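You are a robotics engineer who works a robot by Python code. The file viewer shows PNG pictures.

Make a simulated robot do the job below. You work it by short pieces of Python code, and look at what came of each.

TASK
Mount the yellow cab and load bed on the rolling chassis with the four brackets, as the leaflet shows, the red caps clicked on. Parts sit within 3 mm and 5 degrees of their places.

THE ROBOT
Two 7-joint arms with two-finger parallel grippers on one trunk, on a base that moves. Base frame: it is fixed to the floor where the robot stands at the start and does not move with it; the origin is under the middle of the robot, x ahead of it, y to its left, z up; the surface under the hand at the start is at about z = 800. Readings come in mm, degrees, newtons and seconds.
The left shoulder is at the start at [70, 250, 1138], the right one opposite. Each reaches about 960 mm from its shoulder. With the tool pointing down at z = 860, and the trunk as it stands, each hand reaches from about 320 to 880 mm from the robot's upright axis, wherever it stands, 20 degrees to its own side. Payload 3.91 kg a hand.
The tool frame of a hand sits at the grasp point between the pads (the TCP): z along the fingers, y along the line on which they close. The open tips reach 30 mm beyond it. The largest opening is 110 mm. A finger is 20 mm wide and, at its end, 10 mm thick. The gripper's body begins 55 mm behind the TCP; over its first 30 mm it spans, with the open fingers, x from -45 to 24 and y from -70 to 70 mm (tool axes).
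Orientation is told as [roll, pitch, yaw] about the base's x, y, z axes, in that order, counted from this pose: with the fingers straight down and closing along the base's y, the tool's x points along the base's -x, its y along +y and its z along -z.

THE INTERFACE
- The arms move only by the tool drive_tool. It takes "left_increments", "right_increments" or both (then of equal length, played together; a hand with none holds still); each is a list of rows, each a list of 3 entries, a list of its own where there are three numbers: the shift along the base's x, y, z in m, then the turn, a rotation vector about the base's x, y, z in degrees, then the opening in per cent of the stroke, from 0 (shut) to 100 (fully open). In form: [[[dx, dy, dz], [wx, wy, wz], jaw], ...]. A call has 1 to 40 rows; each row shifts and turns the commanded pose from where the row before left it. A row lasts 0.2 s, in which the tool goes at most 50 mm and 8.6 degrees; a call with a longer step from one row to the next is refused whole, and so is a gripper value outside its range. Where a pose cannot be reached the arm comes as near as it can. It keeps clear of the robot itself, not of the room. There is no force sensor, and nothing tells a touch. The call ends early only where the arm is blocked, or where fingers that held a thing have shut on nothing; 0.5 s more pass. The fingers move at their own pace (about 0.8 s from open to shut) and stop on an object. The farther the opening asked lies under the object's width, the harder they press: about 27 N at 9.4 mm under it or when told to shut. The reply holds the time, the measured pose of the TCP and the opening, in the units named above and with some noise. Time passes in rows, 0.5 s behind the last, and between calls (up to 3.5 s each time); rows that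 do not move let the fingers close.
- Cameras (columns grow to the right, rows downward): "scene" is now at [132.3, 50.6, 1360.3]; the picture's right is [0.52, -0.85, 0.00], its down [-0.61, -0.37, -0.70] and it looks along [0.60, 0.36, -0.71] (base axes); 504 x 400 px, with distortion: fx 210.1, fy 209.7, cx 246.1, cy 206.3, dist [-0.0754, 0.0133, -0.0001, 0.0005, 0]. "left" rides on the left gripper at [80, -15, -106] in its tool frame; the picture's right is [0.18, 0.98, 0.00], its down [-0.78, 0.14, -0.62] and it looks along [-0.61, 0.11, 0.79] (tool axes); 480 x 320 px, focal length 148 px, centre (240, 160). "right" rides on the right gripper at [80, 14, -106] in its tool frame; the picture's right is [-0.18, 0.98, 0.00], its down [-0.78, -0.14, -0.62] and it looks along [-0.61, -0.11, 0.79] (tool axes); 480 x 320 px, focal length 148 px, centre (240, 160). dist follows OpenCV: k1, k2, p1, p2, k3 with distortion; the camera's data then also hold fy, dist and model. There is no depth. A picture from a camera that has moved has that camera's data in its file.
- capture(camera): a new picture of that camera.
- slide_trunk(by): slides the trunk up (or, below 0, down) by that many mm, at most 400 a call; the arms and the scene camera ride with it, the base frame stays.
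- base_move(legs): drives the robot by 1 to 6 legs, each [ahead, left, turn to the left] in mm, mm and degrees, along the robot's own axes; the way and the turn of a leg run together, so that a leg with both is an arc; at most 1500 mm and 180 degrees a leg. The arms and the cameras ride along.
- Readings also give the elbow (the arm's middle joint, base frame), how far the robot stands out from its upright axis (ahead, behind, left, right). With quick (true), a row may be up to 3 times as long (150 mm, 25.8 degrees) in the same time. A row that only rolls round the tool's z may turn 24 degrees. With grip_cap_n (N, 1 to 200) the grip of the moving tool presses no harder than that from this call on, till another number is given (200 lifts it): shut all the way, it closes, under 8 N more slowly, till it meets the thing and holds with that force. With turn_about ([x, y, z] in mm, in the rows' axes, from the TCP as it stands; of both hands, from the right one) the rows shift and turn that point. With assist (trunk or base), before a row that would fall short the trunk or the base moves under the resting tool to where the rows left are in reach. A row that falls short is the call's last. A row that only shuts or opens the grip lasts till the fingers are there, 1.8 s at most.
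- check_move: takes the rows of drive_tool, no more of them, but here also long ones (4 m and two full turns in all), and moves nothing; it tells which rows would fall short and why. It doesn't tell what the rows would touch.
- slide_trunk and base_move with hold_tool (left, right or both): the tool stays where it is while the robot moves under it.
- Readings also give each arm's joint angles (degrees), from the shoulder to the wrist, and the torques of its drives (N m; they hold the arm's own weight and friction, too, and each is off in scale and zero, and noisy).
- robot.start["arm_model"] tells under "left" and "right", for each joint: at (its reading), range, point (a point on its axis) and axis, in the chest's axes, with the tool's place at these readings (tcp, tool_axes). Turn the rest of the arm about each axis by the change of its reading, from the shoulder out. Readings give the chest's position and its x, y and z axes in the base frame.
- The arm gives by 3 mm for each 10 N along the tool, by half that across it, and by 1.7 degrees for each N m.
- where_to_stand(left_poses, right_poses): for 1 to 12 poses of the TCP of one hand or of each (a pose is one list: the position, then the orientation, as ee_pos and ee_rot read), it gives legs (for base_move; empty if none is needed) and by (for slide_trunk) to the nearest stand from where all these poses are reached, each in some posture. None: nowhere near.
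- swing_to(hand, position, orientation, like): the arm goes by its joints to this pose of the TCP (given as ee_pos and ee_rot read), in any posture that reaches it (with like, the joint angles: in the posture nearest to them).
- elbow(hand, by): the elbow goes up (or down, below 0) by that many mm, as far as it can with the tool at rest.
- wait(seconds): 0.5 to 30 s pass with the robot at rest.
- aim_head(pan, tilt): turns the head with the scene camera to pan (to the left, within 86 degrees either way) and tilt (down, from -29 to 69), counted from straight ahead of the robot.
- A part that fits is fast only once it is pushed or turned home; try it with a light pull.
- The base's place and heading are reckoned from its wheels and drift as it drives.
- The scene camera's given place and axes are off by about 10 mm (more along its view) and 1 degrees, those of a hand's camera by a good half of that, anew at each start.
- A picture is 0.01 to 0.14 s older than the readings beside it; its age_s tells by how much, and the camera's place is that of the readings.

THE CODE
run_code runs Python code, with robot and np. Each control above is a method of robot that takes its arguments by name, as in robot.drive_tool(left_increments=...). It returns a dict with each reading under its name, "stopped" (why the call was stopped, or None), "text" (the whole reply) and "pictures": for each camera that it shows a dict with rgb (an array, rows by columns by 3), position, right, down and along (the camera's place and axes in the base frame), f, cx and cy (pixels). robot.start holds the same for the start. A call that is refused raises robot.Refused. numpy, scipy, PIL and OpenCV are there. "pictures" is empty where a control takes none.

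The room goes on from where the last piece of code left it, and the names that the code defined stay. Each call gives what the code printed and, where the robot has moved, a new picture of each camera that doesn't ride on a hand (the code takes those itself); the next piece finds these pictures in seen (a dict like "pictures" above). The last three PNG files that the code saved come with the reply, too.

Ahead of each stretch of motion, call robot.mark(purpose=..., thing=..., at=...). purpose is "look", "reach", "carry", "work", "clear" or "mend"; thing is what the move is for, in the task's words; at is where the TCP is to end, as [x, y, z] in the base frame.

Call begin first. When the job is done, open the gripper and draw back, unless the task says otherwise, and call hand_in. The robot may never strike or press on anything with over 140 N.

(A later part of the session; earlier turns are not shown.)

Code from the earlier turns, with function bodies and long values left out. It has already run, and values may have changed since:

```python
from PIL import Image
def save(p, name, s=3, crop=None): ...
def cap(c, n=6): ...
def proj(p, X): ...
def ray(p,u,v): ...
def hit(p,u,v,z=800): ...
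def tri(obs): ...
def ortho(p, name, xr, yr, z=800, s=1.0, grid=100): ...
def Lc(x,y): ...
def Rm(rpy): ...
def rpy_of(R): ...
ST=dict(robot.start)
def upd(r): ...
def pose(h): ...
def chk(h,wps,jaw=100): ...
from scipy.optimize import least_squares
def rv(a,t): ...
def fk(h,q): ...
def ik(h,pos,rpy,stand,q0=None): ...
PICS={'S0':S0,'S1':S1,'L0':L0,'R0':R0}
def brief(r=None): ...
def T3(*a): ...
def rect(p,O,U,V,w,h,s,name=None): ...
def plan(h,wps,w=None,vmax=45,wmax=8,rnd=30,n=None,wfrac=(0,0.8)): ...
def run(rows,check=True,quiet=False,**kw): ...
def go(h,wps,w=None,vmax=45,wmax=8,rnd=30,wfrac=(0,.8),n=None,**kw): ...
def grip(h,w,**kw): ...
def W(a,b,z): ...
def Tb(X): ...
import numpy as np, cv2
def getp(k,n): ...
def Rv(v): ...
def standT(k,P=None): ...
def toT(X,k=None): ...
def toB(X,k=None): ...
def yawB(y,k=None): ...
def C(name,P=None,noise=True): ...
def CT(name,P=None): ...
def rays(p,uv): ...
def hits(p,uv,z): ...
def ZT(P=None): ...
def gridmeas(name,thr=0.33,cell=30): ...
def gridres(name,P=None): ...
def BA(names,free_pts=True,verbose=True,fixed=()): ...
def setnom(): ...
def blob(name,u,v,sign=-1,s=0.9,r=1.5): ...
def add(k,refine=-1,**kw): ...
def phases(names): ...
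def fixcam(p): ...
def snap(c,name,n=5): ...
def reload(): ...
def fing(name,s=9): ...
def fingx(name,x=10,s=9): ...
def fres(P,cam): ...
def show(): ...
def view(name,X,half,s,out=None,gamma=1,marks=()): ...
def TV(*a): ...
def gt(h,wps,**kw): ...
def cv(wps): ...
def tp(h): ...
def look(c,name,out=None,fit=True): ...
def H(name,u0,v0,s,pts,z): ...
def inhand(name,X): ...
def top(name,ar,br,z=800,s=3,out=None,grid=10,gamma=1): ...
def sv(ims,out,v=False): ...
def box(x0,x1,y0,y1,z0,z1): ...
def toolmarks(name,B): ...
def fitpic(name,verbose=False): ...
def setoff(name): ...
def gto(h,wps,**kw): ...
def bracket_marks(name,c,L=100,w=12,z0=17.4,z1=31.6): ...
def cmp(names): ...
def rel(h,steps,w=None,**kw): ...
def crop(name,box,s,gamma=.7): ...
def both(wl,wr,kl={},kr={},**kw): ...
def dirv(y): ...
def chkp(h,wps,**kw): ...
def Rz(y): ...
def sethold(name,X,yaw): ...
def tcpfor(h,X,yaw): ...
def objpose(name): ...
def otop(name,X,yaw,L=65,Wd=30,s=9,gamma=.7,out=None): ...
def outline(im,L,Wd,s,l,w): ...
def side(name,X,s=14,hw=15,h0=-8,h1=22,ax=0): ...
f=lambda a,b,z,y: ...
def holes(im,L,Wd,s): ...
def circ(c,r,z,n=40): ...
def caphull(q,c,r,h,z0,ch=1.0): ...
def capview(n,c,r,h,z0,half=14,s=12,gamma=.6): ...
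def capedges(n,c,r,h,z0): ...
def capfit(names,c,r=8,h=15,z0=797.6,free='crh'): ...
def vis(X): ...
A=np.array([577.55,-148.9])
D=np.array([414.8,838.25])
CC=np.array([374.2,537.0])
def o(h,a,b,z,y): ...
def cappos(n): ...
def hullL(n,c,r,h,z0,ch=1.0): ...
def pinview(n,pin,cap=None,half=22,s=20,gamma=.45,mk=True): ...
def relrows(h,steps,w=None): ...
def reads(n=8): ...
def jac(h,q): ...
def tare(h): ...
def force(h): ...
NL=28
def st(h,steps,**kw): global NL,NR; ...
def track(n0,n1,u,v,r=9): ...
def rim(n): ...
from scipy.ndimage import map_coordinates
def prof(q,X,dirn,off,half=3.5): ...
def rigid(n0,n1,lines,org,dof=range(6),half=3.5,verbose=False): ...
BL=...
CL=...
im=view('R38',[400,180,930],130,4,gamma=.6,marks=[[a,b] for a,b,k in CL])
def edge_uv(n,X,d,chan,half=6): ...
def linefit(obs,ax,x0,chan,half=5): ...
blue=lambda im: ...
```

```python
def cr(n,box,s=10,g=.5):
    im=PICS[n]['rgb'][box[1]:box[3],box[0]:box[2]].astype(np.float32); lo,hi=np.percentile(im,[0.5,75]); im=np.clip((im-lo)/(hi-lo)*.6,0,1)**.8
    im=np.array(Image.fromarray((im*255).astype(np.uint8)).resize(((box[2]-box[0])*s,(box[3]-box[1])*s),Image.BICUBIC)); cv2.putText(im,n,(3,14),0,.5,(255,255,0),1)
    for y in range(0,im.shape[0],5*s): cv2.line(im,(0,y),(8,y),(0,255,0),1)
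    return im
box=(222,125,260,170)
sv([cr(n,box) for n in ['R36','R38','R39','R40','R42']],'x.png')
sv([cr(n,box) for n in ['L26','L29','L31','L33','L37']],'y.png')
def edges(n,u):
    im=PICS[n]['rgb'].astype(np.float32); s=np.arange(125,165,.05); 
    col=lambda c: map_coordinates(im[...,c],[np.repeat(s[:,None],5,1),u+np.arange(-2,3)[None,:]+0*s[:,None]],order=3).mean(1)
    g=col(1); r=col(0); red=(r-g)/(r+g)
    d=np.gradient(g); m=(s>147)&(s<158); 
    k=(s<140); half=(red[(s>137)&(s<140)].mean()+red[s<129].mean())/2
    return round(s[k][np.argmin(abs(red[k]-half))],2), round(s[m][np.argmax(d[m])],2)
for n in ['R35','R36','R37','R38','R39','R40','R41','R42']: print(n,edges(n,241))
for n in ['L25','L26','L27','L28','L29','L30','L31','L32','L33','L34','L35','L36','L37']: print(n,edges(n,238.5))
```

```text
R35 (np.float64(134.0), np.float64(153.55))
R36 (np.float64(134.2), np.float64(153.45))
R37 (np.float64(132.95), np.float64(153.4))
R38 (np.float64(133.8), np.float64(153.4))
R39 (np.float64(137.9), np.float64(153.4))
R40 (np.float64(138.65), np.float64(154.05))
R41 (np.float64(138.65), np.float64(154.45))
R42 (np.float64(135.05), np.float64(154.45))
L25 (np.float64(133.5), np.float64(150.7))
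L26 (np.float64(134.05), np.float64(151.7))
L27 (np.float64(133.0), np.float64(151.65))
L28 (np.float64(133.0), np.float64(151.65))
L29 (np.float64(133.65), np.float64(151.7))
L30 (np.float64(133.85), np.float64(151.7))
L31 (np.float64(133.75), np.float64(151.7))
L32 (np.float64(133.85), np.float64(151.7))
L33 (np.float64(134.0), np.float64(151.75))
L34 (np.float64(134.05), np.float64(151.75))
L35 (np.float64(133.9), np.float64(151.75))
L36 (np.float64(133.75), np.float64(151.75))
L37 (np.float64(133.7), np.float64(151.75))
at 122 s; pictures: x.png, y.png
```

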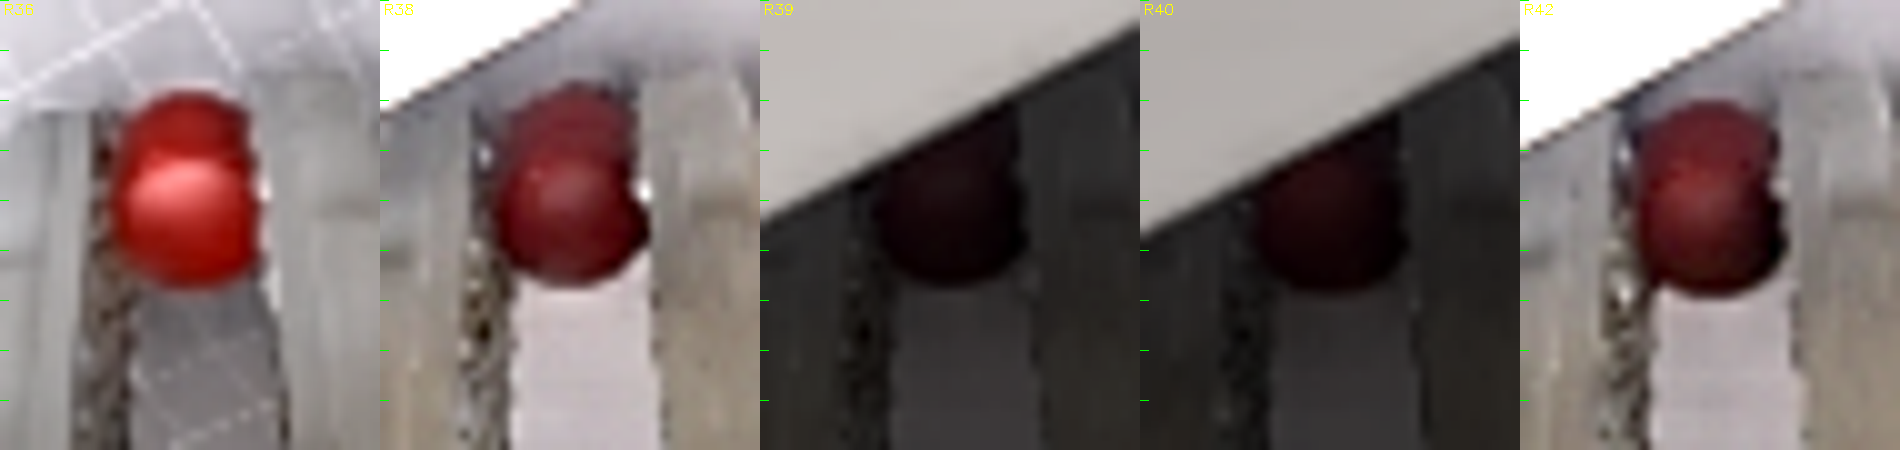

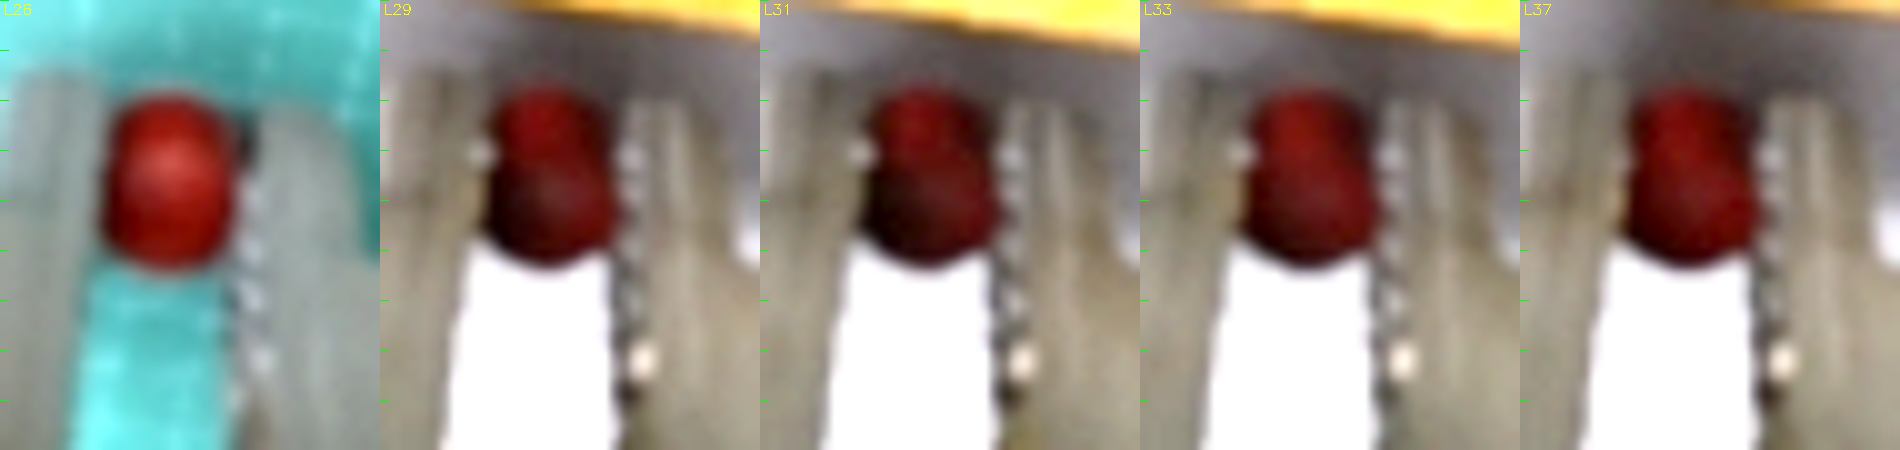

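```python
robot.mark(purpose='mend',thing='red cap on the rear pin of the load bed',at=list(toB([382.1,451.8,921])))
n=st('left',[(0,0,4),(0.3,0.2,7),(0.3,0.2,6)])
r_=rigid('L29',n,BL,np.array([381.8,451.8,888]),dof=[0,1,2]); print('   bed',r_,'rel',np.round(cappos(n)-r_[0],2))
snap('left','Lx',20)
PICS[n]['rgb']=PICS['Lx']['rgb']
look('scene','S29')
sv([pinview('L27','rear',cappos('L27'),16,25),pinview(n,'rear',cappos(n),16,25)],'x.png')
SL=[((325,489.5,926.5),(360,489.5,926.5),4),((443.5,330,926.5),(443.5,400,926.5),6),((319.5,485,926.5),(319.5,330,926.5),10),((318,485,885),(318,330,885),8)]
for m in ['S25','S27','S28','S29']: print(m,rigid('S24',m,SL,np.array([381.8,451.8,888]),dof=[0,1],half=2))
```

```text
L38 t 122.6 None dz 17 cap [381.22 451.86 909.66] read 909.8 F [ 0.3 -0.1 -0.9] w 14.9 tq [15.82, 1.39, 8.7, 0.82, 0.18, -0.26, 0.11]
   bed (array([0.19, 1.02, 1.18]), 0.095) rel [381.03 450.84 908.48]
S29 [-0.07 -0.06 -0.22  0.02 -0.04  0.02] n 157 med 0.20 out 0 
S25 (array([-0.18,  0.85]), 0.05)
S27 (array([-0.21,  0.78]), 0.057)
S28 (array([-0.18,  1.15]), 0.045)
S29 (array([-0.15,  1.14]), 0.035)
at 123 s; pictures: scene, x.png
```

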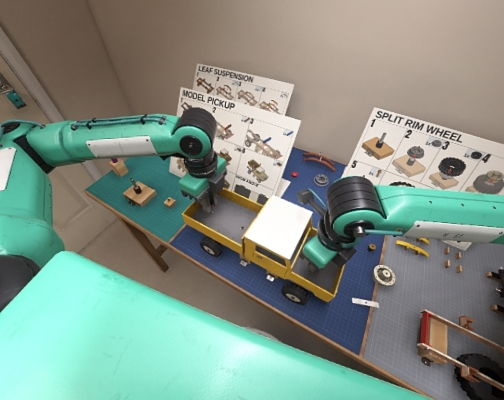

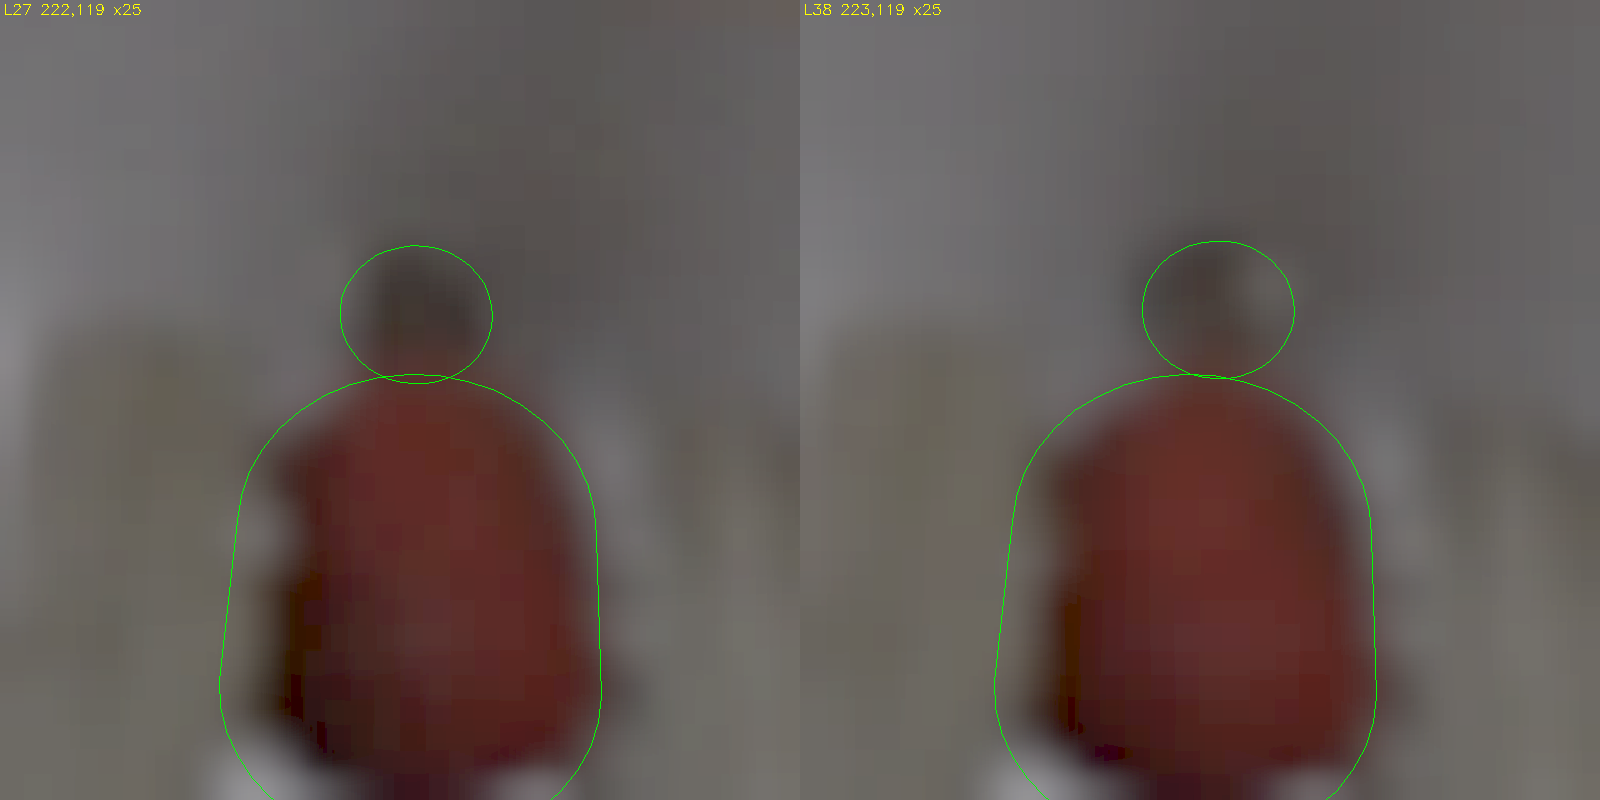

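```python
def stl(steps,**kw):
    n=st('left',steps,**kw)
    r_=rigid('L29',n,BL,np.array([381.8,451.8,888]),dof=[0,1,2]); print('   bed',r_,'rel',np.round(cappos(n)-r_[0],2),'rpy',np.round(rpy_of(C(n)['RT']),2),'edge',edges(n,238.5)[1]); return n
n=stl([(0.8,0.2,-5),(0,0,-4),(0,0,-2)])
```

```text
L39 t 123.3 None dz -11 cap [383.11 452.7  897.66] read 897.0 F [-0.3  0.4  1.5] w 14.9 tq [15.04, 1.07, 8.02, 1.52, -0.03, -0.11, 0.13]
   bed (array([ 0.26,  0.7 , -0.27]), 0.065) rel [382.85 452.   897.93] rpy [ -0.25  -0.12 -90.29] edge 151.75
at 123 s; pictures: scene
```

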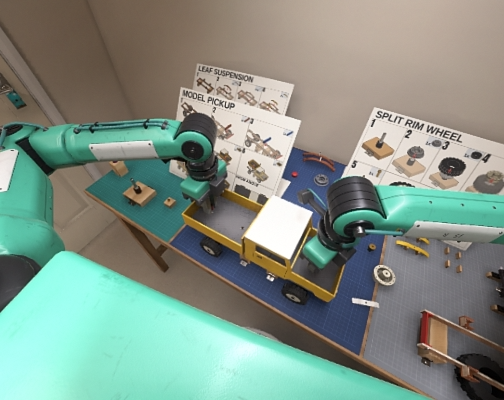

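```python
robot.mark(purpose='work',thing='red cap on the rear pin of the load bed',at=list(toB([382.1,451.8,920])))
n=stl([(-.6,-.4,-1),(0,0,-3),(0,0,-3)])
n=stl([(0,0,-3),(0,0,-3),(0,0,-4),(0,0,-4)])
if force('left')[2]<34: n=stl([(0,0,-3.5),(0,0,-3)])
```

```text
L40 t 124.4 None dz -7 cap [382.55 452.16 891.56] read 891.2 F [-1.4 -0.2  2. ] w 14.9 tq [14.62, 1.54, 8.3, 1.07, -0.31, -0.1, 0.12]
   bed (array([ 0.38,  0.75, -0.  ]), 0.037) rel [382.17 451.41 891.56] rpy [ -0.32  -0.16 -90.28] edge 151.75
L41 t 125.5 None dz -14 cap [381.28 451.86 886.87] read 886.6 F [-5.8  2.4 30.3] w 14.9 tq [5.79, 0.41, 0.62, -0.96, -0.84, 0.9, 0.02]
   bed (array([ 0.06,  0.81, -0.05]), 0.055) rel [381.22 451.05 886.92] rpy [ -0.01   0.02 -90.3 ] edge 151.8
L42 t 126.1 None dz -6.5 cap [381.32 451.76 886.85] read 886.6 F [-7.5  3.9 49. ] w 14.9 tq [0.11, -0.38, -4.92, -1.92, -0.99, 1.38, -0.02]
   bed (array([ 0.09,  0.7 , -0.07]), 0.052) rel [381.23 451.06 886.92] rpy [ -0.01   0.12 -90.3 ] edge 151.75
at 126 s; pictures: scene
```

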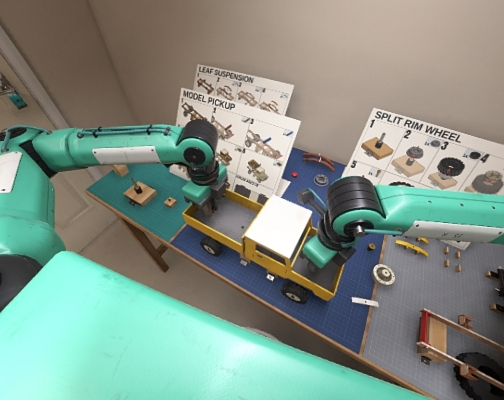

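```python
n=stl([(-.8,.2,5),(0,0,5),(0,0,3.5),(0,0,1.5)])
n=stl([(0,0,1.5)])
```

```text
L43 t 127.0 None dz 15.0 cap [381.34 451.68 886.87] read 886.6 F [-3.1 -1.7  4. ] w 14.9 tq [14.18, 3.32, 8.09, 0.01, -0.73, -0.14, 0.07]
   bed (array([ 0.13,  0.6 , -0.06]), 0.037) rel [381.21 451.08 886.93] rpy [ -0.21   0.   -90.26] edge 151.75
L44 t 127.3 None dz 1.5 cap [381.39 451.66 886.91] read 886.6 F [ 0.1 -0.5  0.9] w 14.9 tq [14.91, 2.87, 8.13, 1.77, -0.07, -0.24, 0.15]
   bed (array([ 0.18,  0.56, -0.03]), 0.039) rel [381.21 451.1  886.94] rpy [ -0.19  -0.   -90.32] edge 151.75
at 127 s; pictures: scene
```

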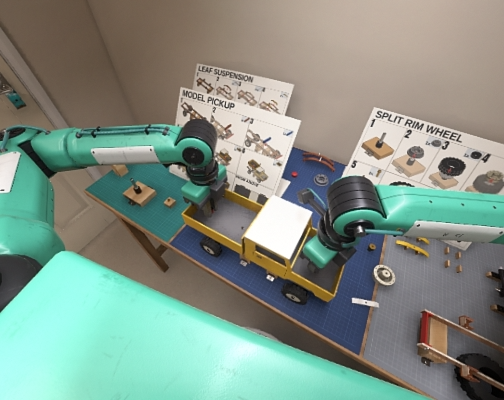

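```python
n=stl([(0,0,1.2)])
```

```text
L45 t 128.1 None dz 1.2 cap [381.84 452.41 888.57] read 888.5 F [-1.6 -0.3  1.4] w 14.9 tq [15.25, 1.52, 8.34, 1.07, -0.35, -0.09, 0.1]
   bed (array([0.34, 0.66, 0.52]), 0.055) rel [381.5  451.75 888.05] rpy [ -0.34  -0.07 -90.25] edge 151.75
at 128 s; pictures: scene
```

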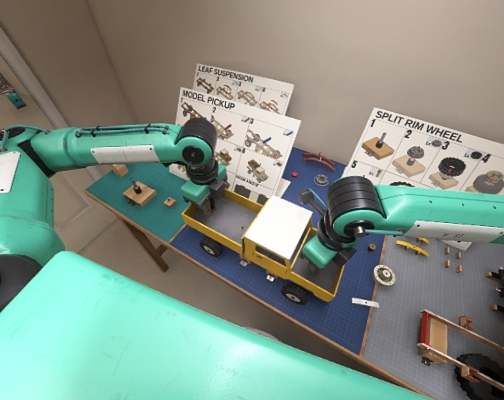

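```python
n=stl([(0,-.3,1.0)])
n=stl([(0,0,1.2)])
```

```text
L46 t 128.6 None dz 1.0 cap [382.01 451.46 889.05] read 888.7 F [-1.   0.2 -0.6] w 14.9 tq [16.01, 1.29, 8.86, 1.07, -0.13, -0.07, 0.14]
   bed (array([0.33, 0.68, 0.04]), 0.031) rel [381.68 450.78 889.01] rpy [ -0.33   0.   -90.25] edge 151.7
L47 t 129.0 None dz 1.2 cap [381.78 451.73 890.57] read 890.6 F [-0.3  0.2 -1.5] w 14.9 tq [15.94, 2.4, 8.94, 1.93, -0.09, -0.07, 0.02]
   bed (array([0.12, 0.63, 0.31]), 0.037) rel [381.66 451.1  890.26] rpy [ -0.21   0.01 -90.26] edge 151.75
at 129 s; pictures: scene
```

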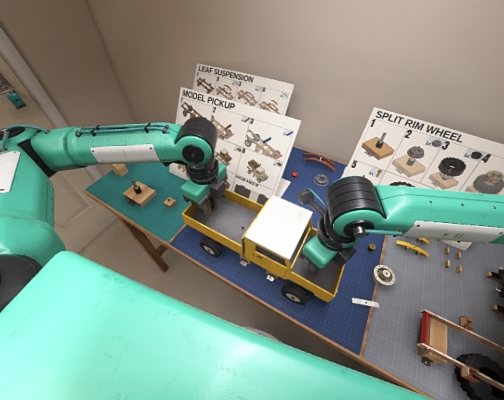

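```python
robot.mark(purpose='mend',thing='red cap on the rear pin of the load bed',at=list(toB([381.8,451.8,938])))
n=stl([(0,0,-2),(0,0,-1)])
grip('left',25,quiet=True)
NL+=1; n2='L%d'%NL; look('left',n2); print(cappos(n2),edges(n2,238.5),edges(n,238.5))
sv([pinview(n,'rear',cappos(n),22,20),pinview(n2,'rear',cappos(n),22,20)],'x.png')
```

```text
L48 t 129.7 None dz -3 cap [382.02 451.48 888.19] read 888.4 F [-0.6  0.4  1.7] w 14.9 tq [14.62, 2.57, 8.18, 1.59, -0.08, 0.03, 0.07]
   bed (array([0.37, 0.66, 0.36]), 0.036) rel [381.65 450.82 887.83] rpy [ -0.36   0.   -90.24] edge 151.8
L49 [ 0.19  1.55 -0.07  0.11 -0.02 -0.01] n 25 med 0.10 out 0 ('TCP', array([382.19, 451.88, 920.13]), array([ -0.36,   0.01, -90.23]))
[382.03 451.58 886.93] (np.float64(134.65), np.float64(152.65)) (np.float64(133.85), np.float64(151.8))
at 130 s; pictures: scene, x.png
```

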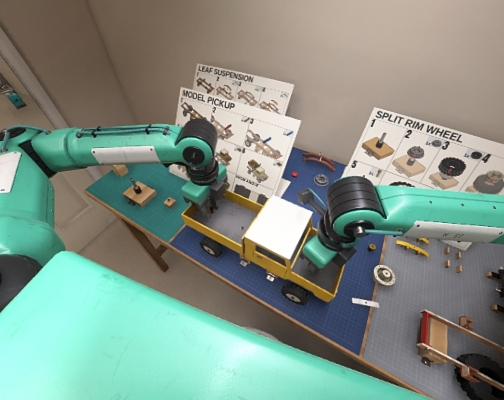

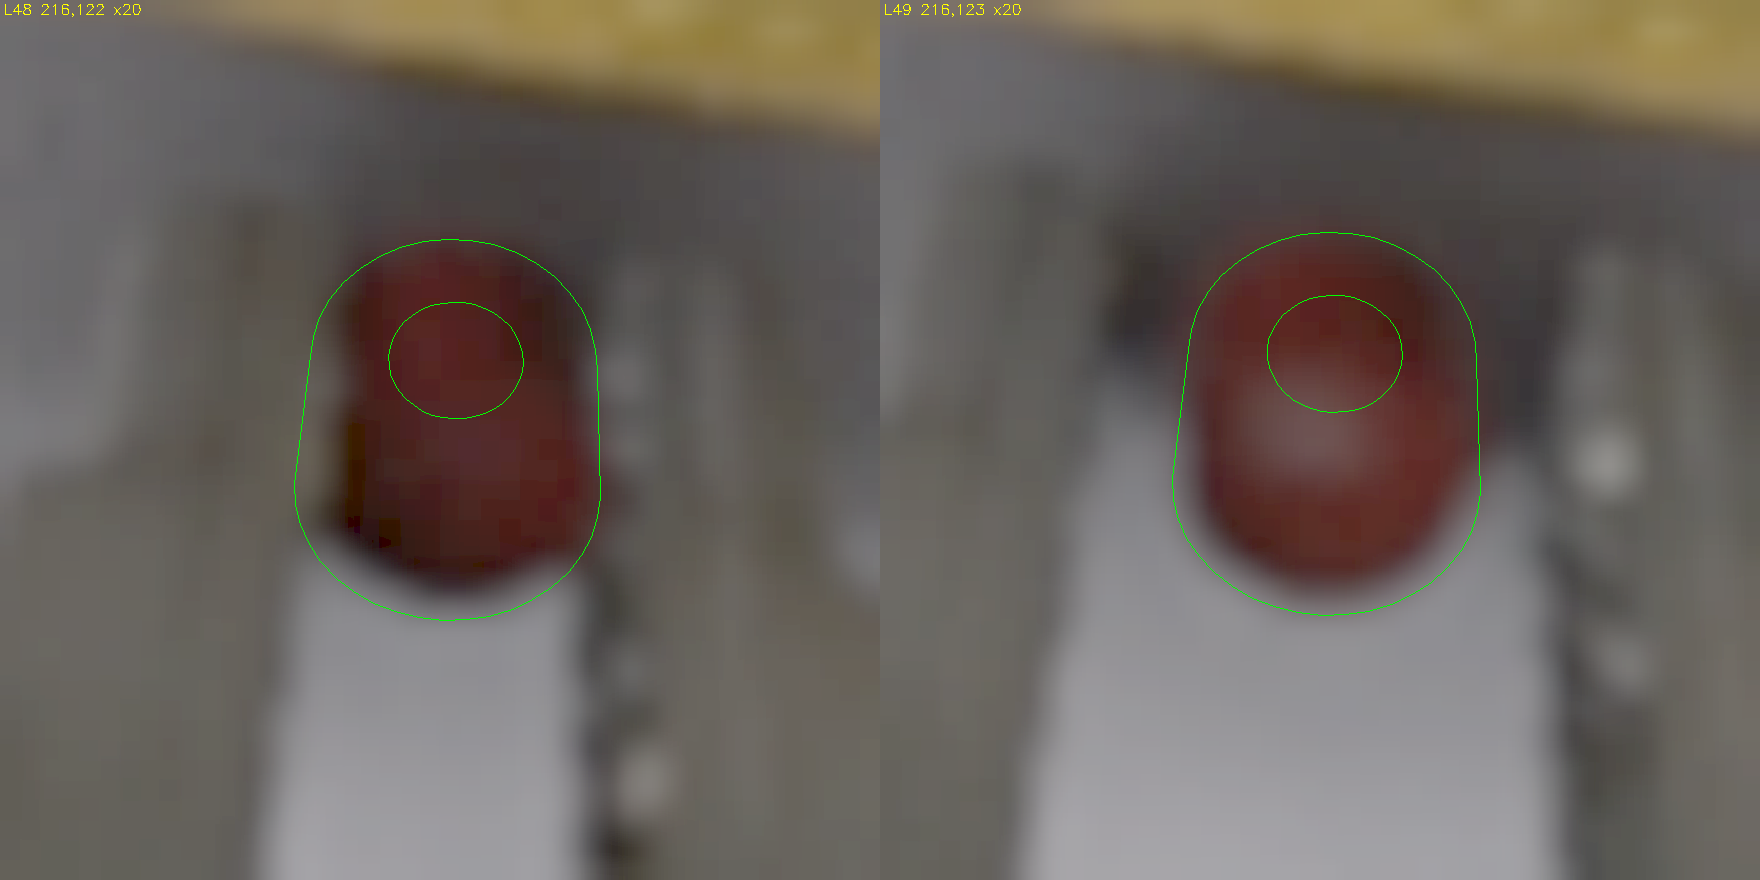

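```python
for n in ['L43','L44','L45','L48','L49']:
    r_=rigid('L29',n,BL,np.array([381.8,451.8,888]),dof=[0,1,2]); q=C(n); e=edges(n,238.5)
    # height of the cap from its far top edge, taking b as fixed on the bed
    def ve(z0,b=451.08): 
        c=np.array([381.3,b,z0])+r_[0]; hu,uv,P=caphull(q,c,8,14,c[2]); return uv[:,1].max()
    print(n,r_,np.round(cappos(n)-r_[0],2),e,'model',round(ve(886.93),2),'px/mm z',round(ve(887.93)-ve(886.93),2),'px/mm b',round(ve(886.93,452.08)-ve(886.93),2),'res',round(e[1]-ve(886.93),2))
print(capfit(['R34','R35','R2','R0','S24','S22','R17','R16'],A,8,14,free='crhz'))
print(capfit(['L24','L25','L12','L13','L22'],D,8,14,free='crhz'))
look('scene','S30')
sv([pinview('S30','rear',[381.8,451.8,888.3],16,20),pinview('S30','rear',None,16,20,mk=False)],'x.png')
sv([crop('L49',(190,110,290,200),9,.5),crop('L25',(190,110,290,200),9,.5)],'y.png')
```

```text
L43 (array([ 0.13,  0.6 , -0.06]), 0.037) [381.21 451.08 886.93] (np.float64(133.95), np.float64(151.75)) model 152.52 px/mm z 0.54 px/mm b -0.75 res -0.77
L44 (array([ 0.18,  0.56, -0.03]), 0.039) [381.21 451.1  886.94] (np.float64(133.9), np.float64(151.75)) model 152.53 px/mm z 0.54 px/mm b -0.75 res -0.78
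L45 (array([0.34, 0.66, 0.52]), 0.055) [381.5  451.75 888.05] (np.float64(133.8), np.float64(151.75)) model 152.38 px/mm z 0.54 px/mm b -0.74 res -0.63
L48 (array([0.37, 0.66, 0.36]), 0.036) [381.65 450.82 887.83] (np.float64(133.85), np.float64(151.8)) model 151.79 px/mm z 0.54 px/mm b -0.75 res 0.01
L49 (array([-0.74,  0.23, -0.14]), 0.127) [382.77 451.35 887.07] (np.float64(134.65), np.float64(152.65)) model 152.44 px/mm z 0.54 px/mm b -0.75 res 0.21
(array([ 577.62, -148.85,    7.85,   14.12,  797.66]), 0.12)
(array([414.85, 838.26,   7.73,  14.06, 797.3 ]), 0.1)
S30 [-0.13 -0.19 -0.21  0.03 -0.04  0.02] n 158 med 0.20 out 0
at 130 s; pictures: x.png, y.png
```

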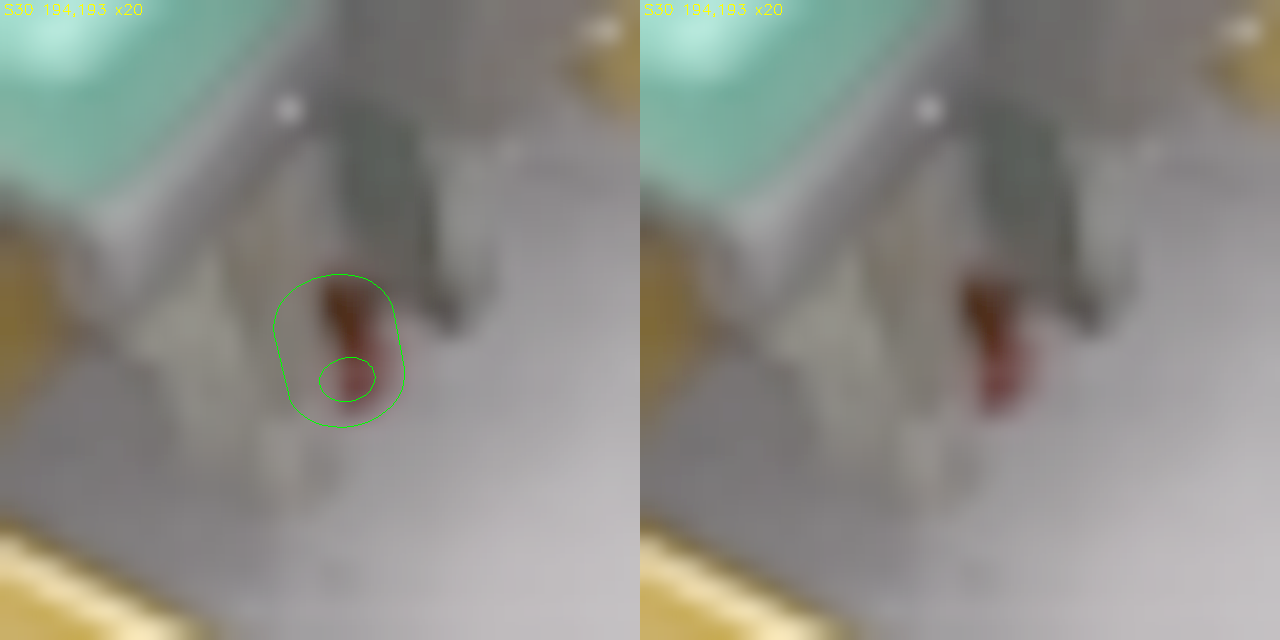

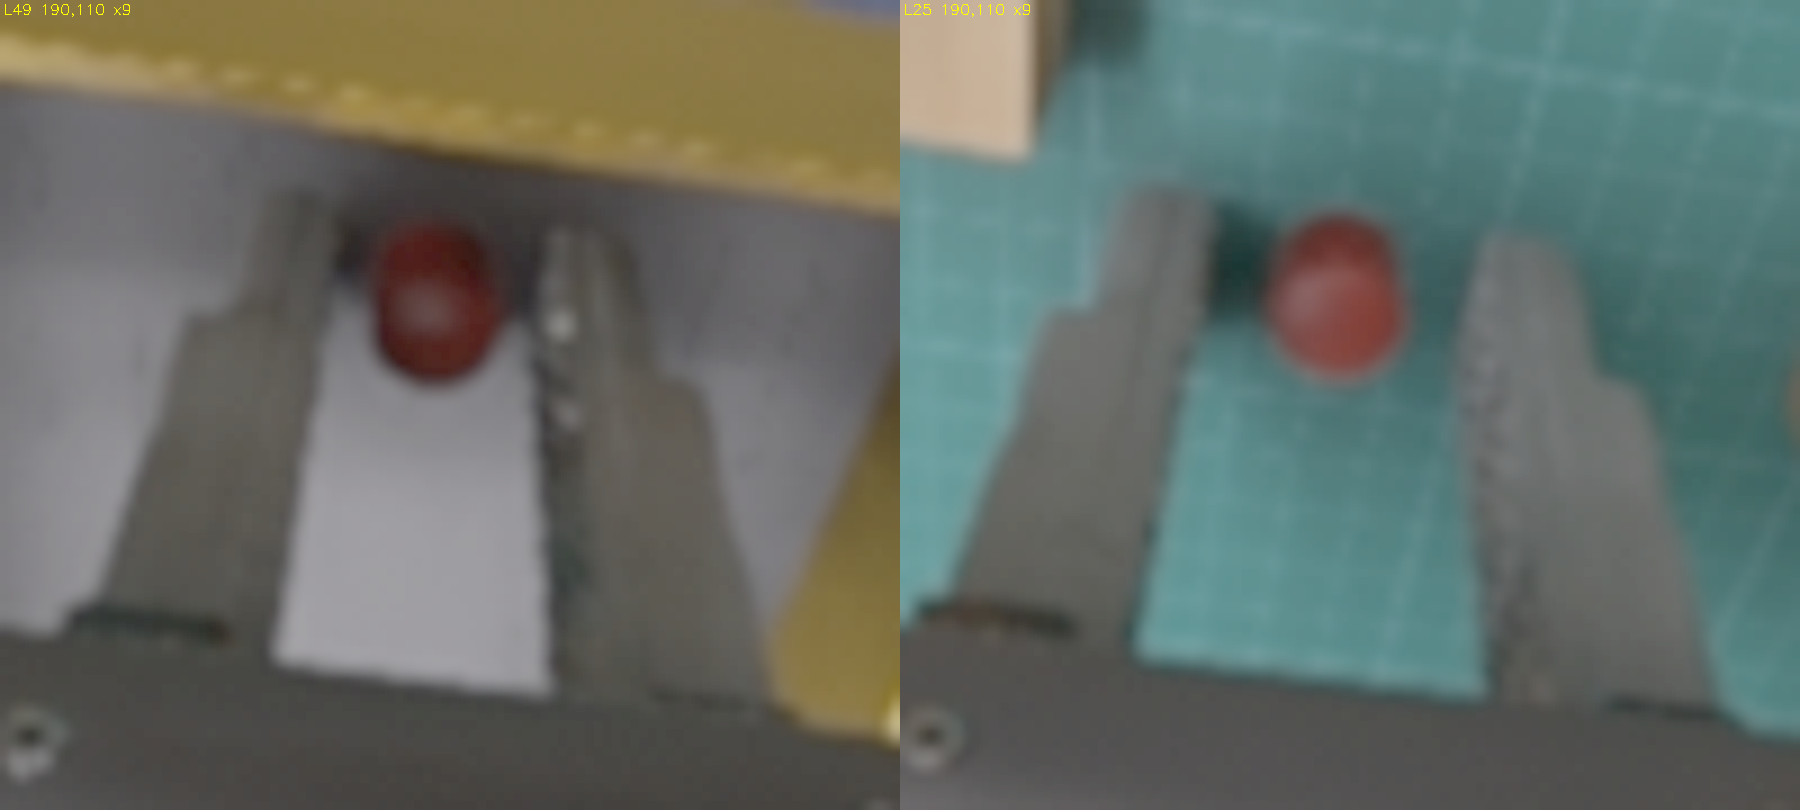

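```python
rel('left',[(-.3,0,5),(0,0,9),(0,0,7)],quiet=True)
NL+=1; n='L%d'%NL; look('left',n); look('scene','S31')
r_=rigid('L29',n,BL,np.array([381.8,451.8,888]),dof=[0,1,2,5]); print(r_)
c1,e=capfit([n],[381.8,451.8],8,14,888.3,free='c'); print(c1,e)
c2,e=capfit([n,'S31'],[381.8,451.8],8,14,888.3,free='cz'); print(c2,e)
sv([pinview(n,'rear',c2[[0,1,4]],20,20),pinview('S31','rear',c2[[0,1,4]],20,20)],'x.png')
```

```text
L50 [ 0.59  0.92  0.38  0.1  -0.06  0.01] n 25 med 0.16 out 0 ('TCP', array([381.1 , 452.04, 941.08]), array([ -0.32,   0.09, -90.31]))
S31 [ 0.09  0.04 -0.27  0.01 -0.03  0.01] n 160 med 0.20 out 0 
(array([-0.47,  0.48,  0.53,  0.3 ]), 0.081)
[381.77 451.94   8.    14.   888.3 ] 0.07
[381.89 451.96   8.    14.   888.51] 0.14
at 131 s; pictures: scene, x.png
```

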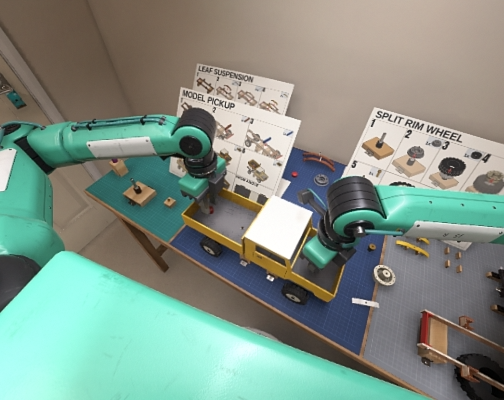

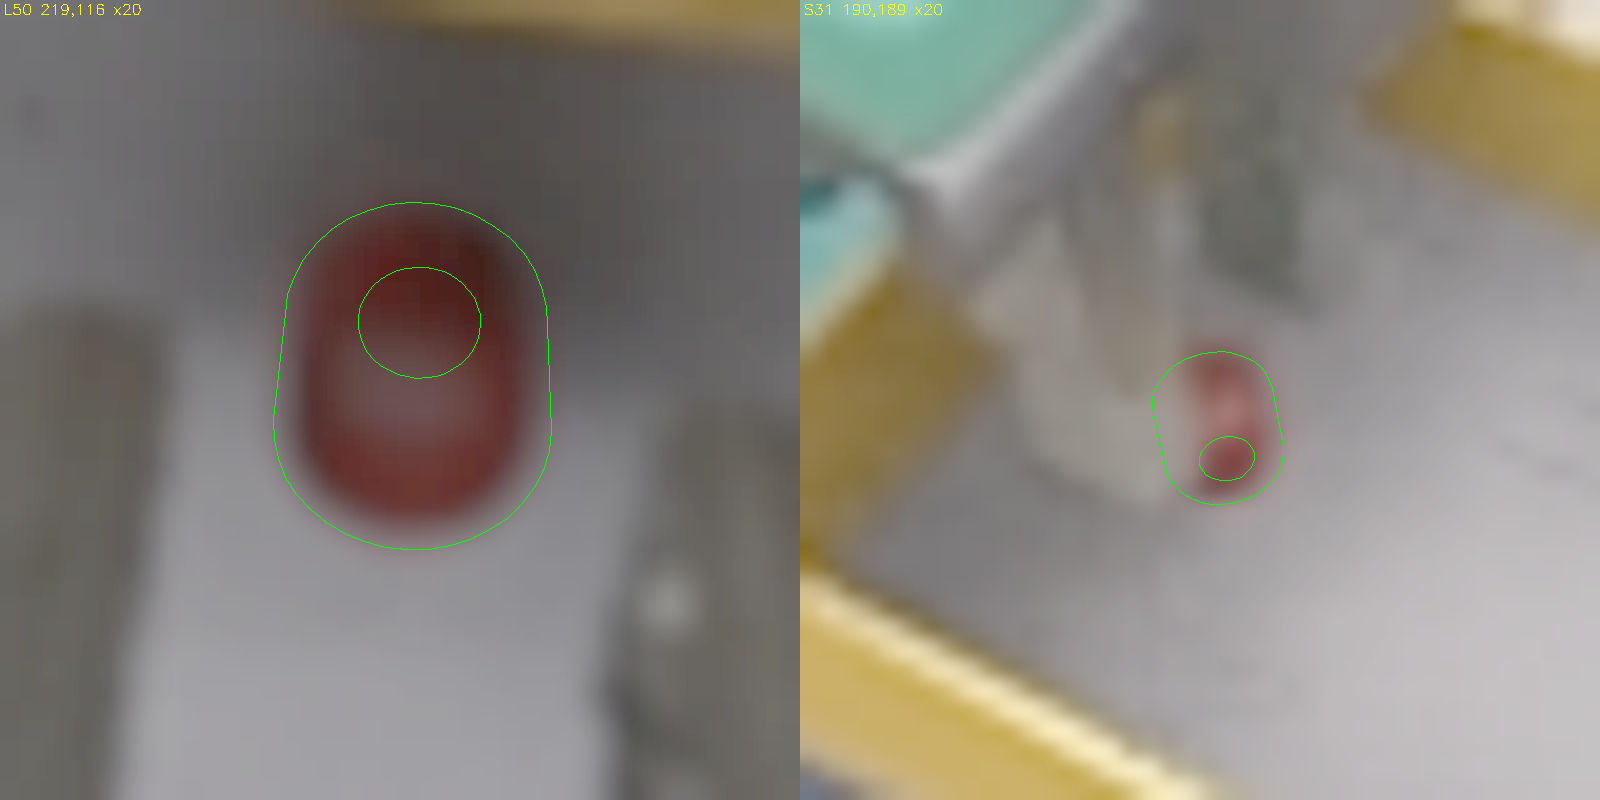

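```python
robot.mark(purpose='work',thing='red cap on the rear pin of the load bed',at=list(toB([381.8,451.9,933])))
def stl(steps,**kw):
    n=st('left',steps,**kw)
    r_=rigid('L29',n,BL,np.array([381.8,451.8,888]),dof=[0,1,2,5]); print('   bed',r_,'rel',np.round(cappos(n)-r_[0][:3],2),'edge',edges(n,238.5)); return n
grip('left',0,quiet=True)
ns=[stl([(0,0,-3),(0,0,-2.5)])]
for dz in (2,2,3,4):
    ns.append(stl([(0,0,-dz)]))
sv([cr(n,(222,115,260,160)) for n in ns],'x.png')
```

```text
L51 t 132.5 None dz -5.5 cap [381.66 451.52 903.78] read 903.8 F [0.1 1.1 5.7] w 0.0 tq [13.36, 1.05, 6.76, 1.38, 0.18, 0.01, 0.05]
   bed (array([-0.71,  0.43,  0.62,  0.37]), 0.09) rel [382.37 451.09 903.16] edge (np.float64(126.95), np.float64(149.45))
L52 t 132.9 None dz -2 cap [381.69 451.6  903.66] read 903.7 F [-0.1  2.2 10.6] w 0.0 tq [11.6, 1.07, 5.26, 2.17, 0.14, 0.27, 0.09]
   bed (array([-0.7 ,  0.43,  0.56,  0.38]), 0.099) rel [382.39 451.17 903.1 ] edge (np.float64(126.95), np.float64(150.45))
L53 t 133.3 None dz -2 cap [381.74 451.62 903.61] read 903.6 F [-2.5  2.3 14.8] w 0.0 tq [10.83, 0.49, 4.49, 0.73, -0.2, 0.53, 0.03]
   bed (array([-0.67,  0.56,  0.57,  0.38]), 0.064) rel [382.41 451.06 903.04] edge (np.float64(134.45), np.float64(147.85))
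L54 t 133.7 None dz -3 cap [381.86 451.59 903.49] read 903.5 F [-3.5  2.6 22.7] w 0.0 tq [8.62, 0.56, 2.11, 0.49, -0.39, 0.7, 0.0]
   bed (array([-0.61,  0.56,  0.52,  0.36]), 0.059) rel [382.47 451.03 902.97] edge (np.float64(134.45), np.float64(150.35))
L55 t 134.2 None dz -4 cap [381.8  451.53 903.33] read 903.4 F [-0.7  2.3 28.3] w 0.0 tq [6.05, 1.4, -0.18, 0.95, 0.18, 0.4, 0.06]
   bed (array([-0.68,  0.52,  0.39,  0.32]), 0.06) rel [382.48 451.01 902.94] edge (np.float64(126.95), np.float64(155.55))
at 134 s; pictures: scene, x.png
```

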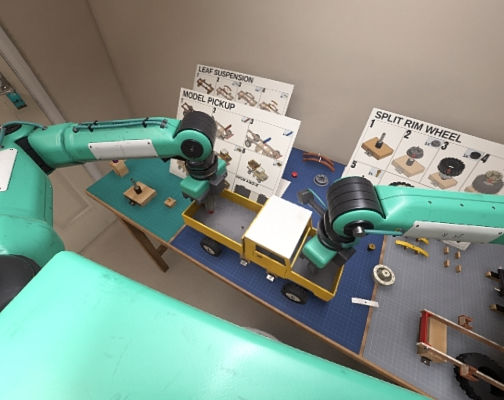

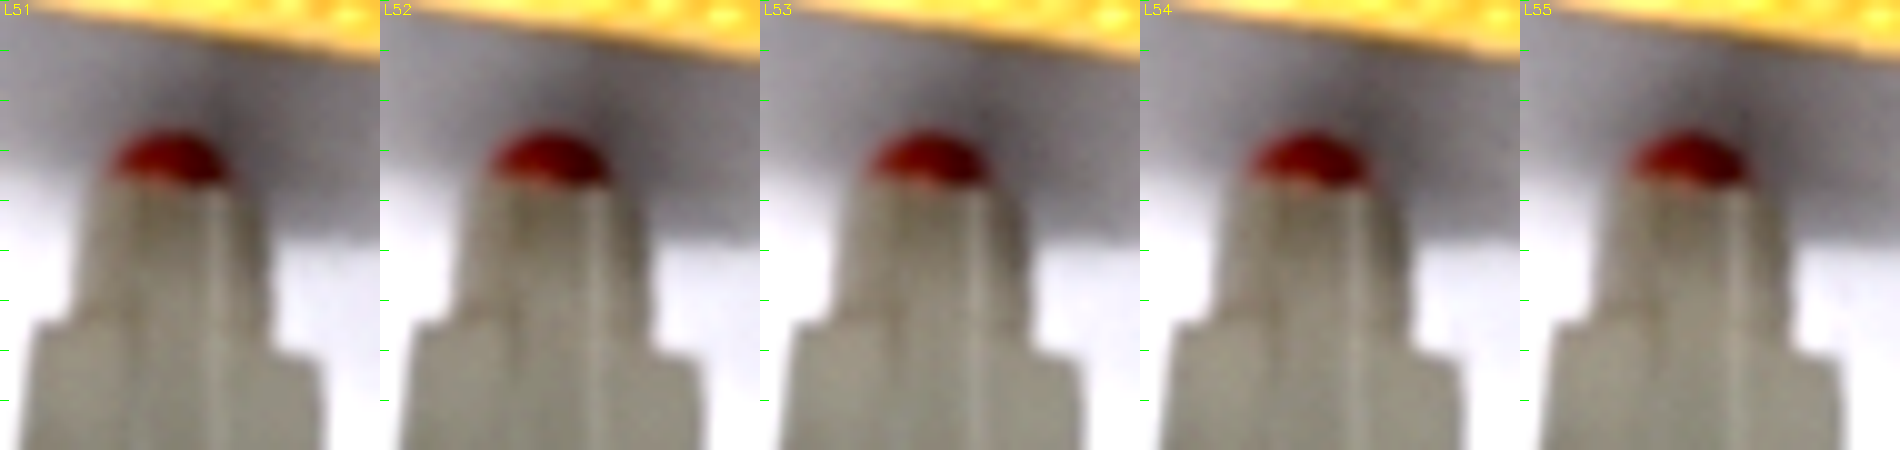

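```python
for dz in (3,3):
    n=stl([(0,0,-dz)]); ns.append(n)
    if cappos(n)[2]<902.6: break
```

```text
L56 t 134.6 None dz -3 cap [381.88 451.63 903.23] read 903.3 F [-3.7  2.7 39.2] w 0.0 tq [2.97, 0.26, -2.95, -0.19, -0.34, 0.74, 0.03]
   bed (array([-0.65,  0.57,  0.31,  0.36]), 0.054) rel [382.53 451.06 902.92] edge (np.float64(126.85), np.float64(153.35))
L57 t 135.0 None dz -3 cap [382.03 451.8  903.22] read 903.3 F [-4.3  2.7 47. ] w 0.0 tq [0.24, 0.56, -5.25, -0.55, -0.45, 0.8, 0.07]
   bed (array([-0.54,  0.74,  0.32,  0.35]), 0.052) rel [382.57 451.06 902.9 ] edge (np.float64(126.95), np.float64(147.45))
at 135 s; pictures: scene
```

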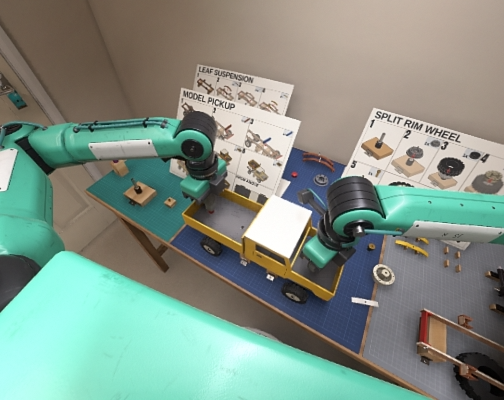

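```python
rows=relrows('left',[(0,0,7),(0,0,8),(0,0,6)])+relrows('left',[(0,0,0)],25)+relrows('left',[(-.2,0,-5),(0,0,-7),(0,0,-4)],25)
run({'left':rows},quiet=True)
def meas():
    global NL
    NL+=1; n='L%d'%NL; snap('left',n); gridmeas(n); fitpic(n); gridmeas(n); fitpic(n)
    r_=rigid('L29',n,BL,np.array([381.8,451.8,888]),dof=[0,1,2,5]); print(n,ST['t'],ST['stopped'],'cap',np.round(cappos(n),2),'F',force('left'),'w',ST['left_width'],'\n   bed',r_,'rel',np.round(cappos(n)-r_[0][:3],2),'edge',edges(n,238.5)); return n
n=meas()
print(capfit([n],[381.8,451.8],8,14,888.3,free='c'))
sv([pinview(n,'rear',[381.8,451.9,888.3],20,20)],'x.png')
```

```text
L58 137.0 None cap [382.31 451.16 890.79] F [0.2 0.3 0.5] w 24.7 
   bed (array([-0.61,  0.48, -0.3 ,  0.33]), 0.04) rel [382.92 450.68 891.09] edge (np.float64(132.2), np.float64(149.95))
(array([381.91, 451.78,   8.  ,  14.  , 888.3 ]), 0.1)
at 137 s; pictures: scene, x.png
```

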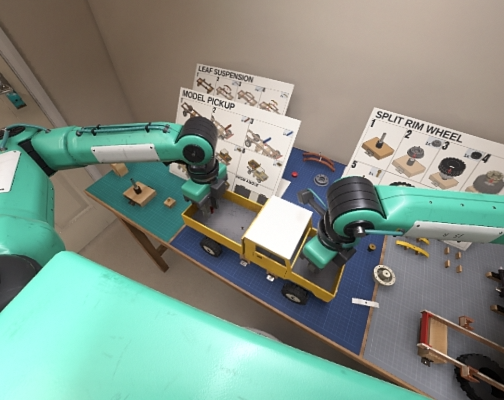

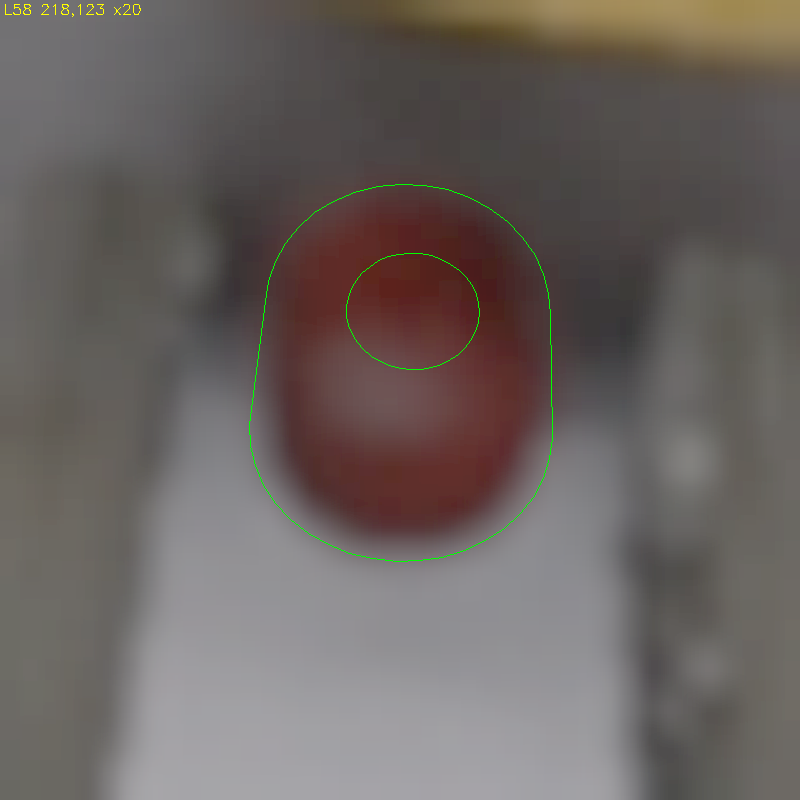

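```python
grip('left',0,grip_cap_n=8,quiet=True)
na=meas()
rel('left',[(0,0,1.2)],quiet=True); nb=meas()
if force('left')[2]>-3:
    rel('left',[(0,0,1.3)],quiet=True); nb=meas()
sv([cr(k,(222,115,260,160)) for k in (n,na,nb)],'x.png')
```

```text
L59 137.9 None cap [381.61 451.67 890.8 ] F [-1.7  0.5 -0.3] w 15.5 
   bed (array([-0.8 ,  0.68,  0.38,  0.32]), 0.03) rel [382.41 450.99 890.42] edge (np.float64(133.2), np.float64(150.75))
L60 138.6 None cap [381.48 451.98 891.48] F [-0.9  0.2 -1.6] w 15.5 
   bed (array([-0.83,  0.61,  1.08,  0.26]), 0.057) rel [382.31 451.37 890.4 ] edge (np.float64(133.15), np.float64(150.75))
L61 139.0 None cap [381.65 452.16 892.03] F [ 0.3 -0.3 -1.8] w 15.5 
   bed (array([-0.53,  0.29,  1.68,  0.28]), 0.121) rel [382.18 451.87 890.35] edge (np.float64(133.15), np.float64(150.8))
at 139 s; pictures: scene, x.png
```

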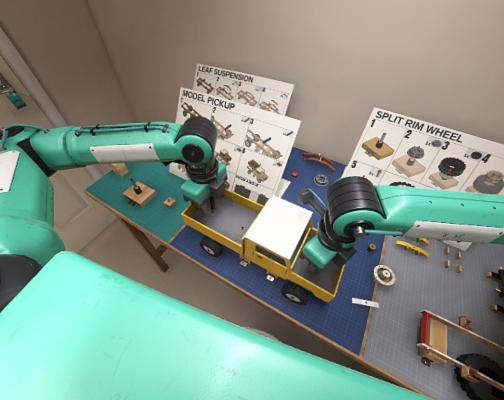

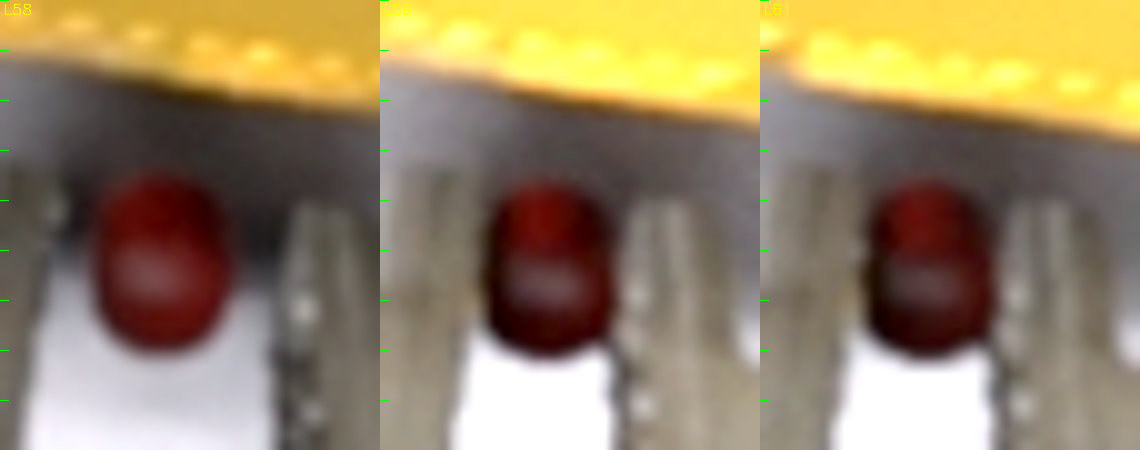

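```python
rel('left',[(0,0,-2.5),(0,0,-2)],quiet=True); n=meas()
print(capfit(['L27','L29','L31','L38','L50','L22','L11'],CC,8,14,free='c'))
def capedges_red(n,c,r,h,z0):
    q=C(n); hu,uv,P=caphull(q,c,r,h,z0); V=uv[hu.vertices]; m=V.mean(0)
    im=(q['rgb'].astype(np.float32)/255)**2.2; g=-255*(im[...,0]-2.2*im[...,1]).clip(0)
    out=[]
    for t in np.linspace(0,2*np.pi,36,endpoint=False):
        d=np.array([np.cos(t),np.sin(t)]); e=hu.equations; k=e[:,:2]@d; R=np.min(-(e[k>1e-6,:2]@m+e[k>1e-6,2])/k[k>1e-6])
        s=np.arange(max(R-2.5,0),R+2.51,.05); pts=m+s[:,None]*d
        v=map_coordinates(g,[pts[:,1],pts[:,0]],order=3); dv=np.gradient(v); i=np.argmax(dv)
        if 0<i<len(s)-1 and dv[i]>.04: out.append(pts[i])
    return np.array(out)
_ce=capedges; capedges=capedges_red
for k in ['L27','L29','L31','L50','L22','L11']: print(k,capfit([k],CC,8,14,free='cr'))
capedges=_ce
sv([capview(k,CC,8,14,797.6,20,12) for k in ['L27','L31']]+[top('L27',(310,430),(490,610),797.6,4,gamma=.6),top('L27',(310,430),(470,590),869.7,4,gamma=.6)],'x.png')
```

```text
L62 139.6 None cap [381.42 452.23 890.92] F [-0.6 -0.4  7.2] w 15.5 
   bed (array([-0.77,  0.84,  0.42,  0.23]), 0.016) rel [382.19 451.39 890.5 ] edge (np.float64(133.15), np.float64(150.75))
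(array([374.12, 536.65,   8.  ,  14.  , 797.6 ]), 0.23)
L27 (array([374.09, 536.96,   7.85,  14.  , 797.6 ]), 0.1)
L29 (array([374.13, 536.82,   7.83,  14.  , 797.6 ]), 0.1)
L31 (array([374.13, 536.77,   7.81,  14.  , 797.6 ]), 0.12)
L50 (array([374.19, 536.91,   7.78,  14.  , 797.6 ]), 0.1)
L22 (array([375.48, 533.47,   5.63,  14.  , 797.6 ]), 0.55)
L11 (array([373.81, 537.49,   6.86,  14.  , 797.6 ]), 0.18)
at 140 s; pictures: scene, x.png
```

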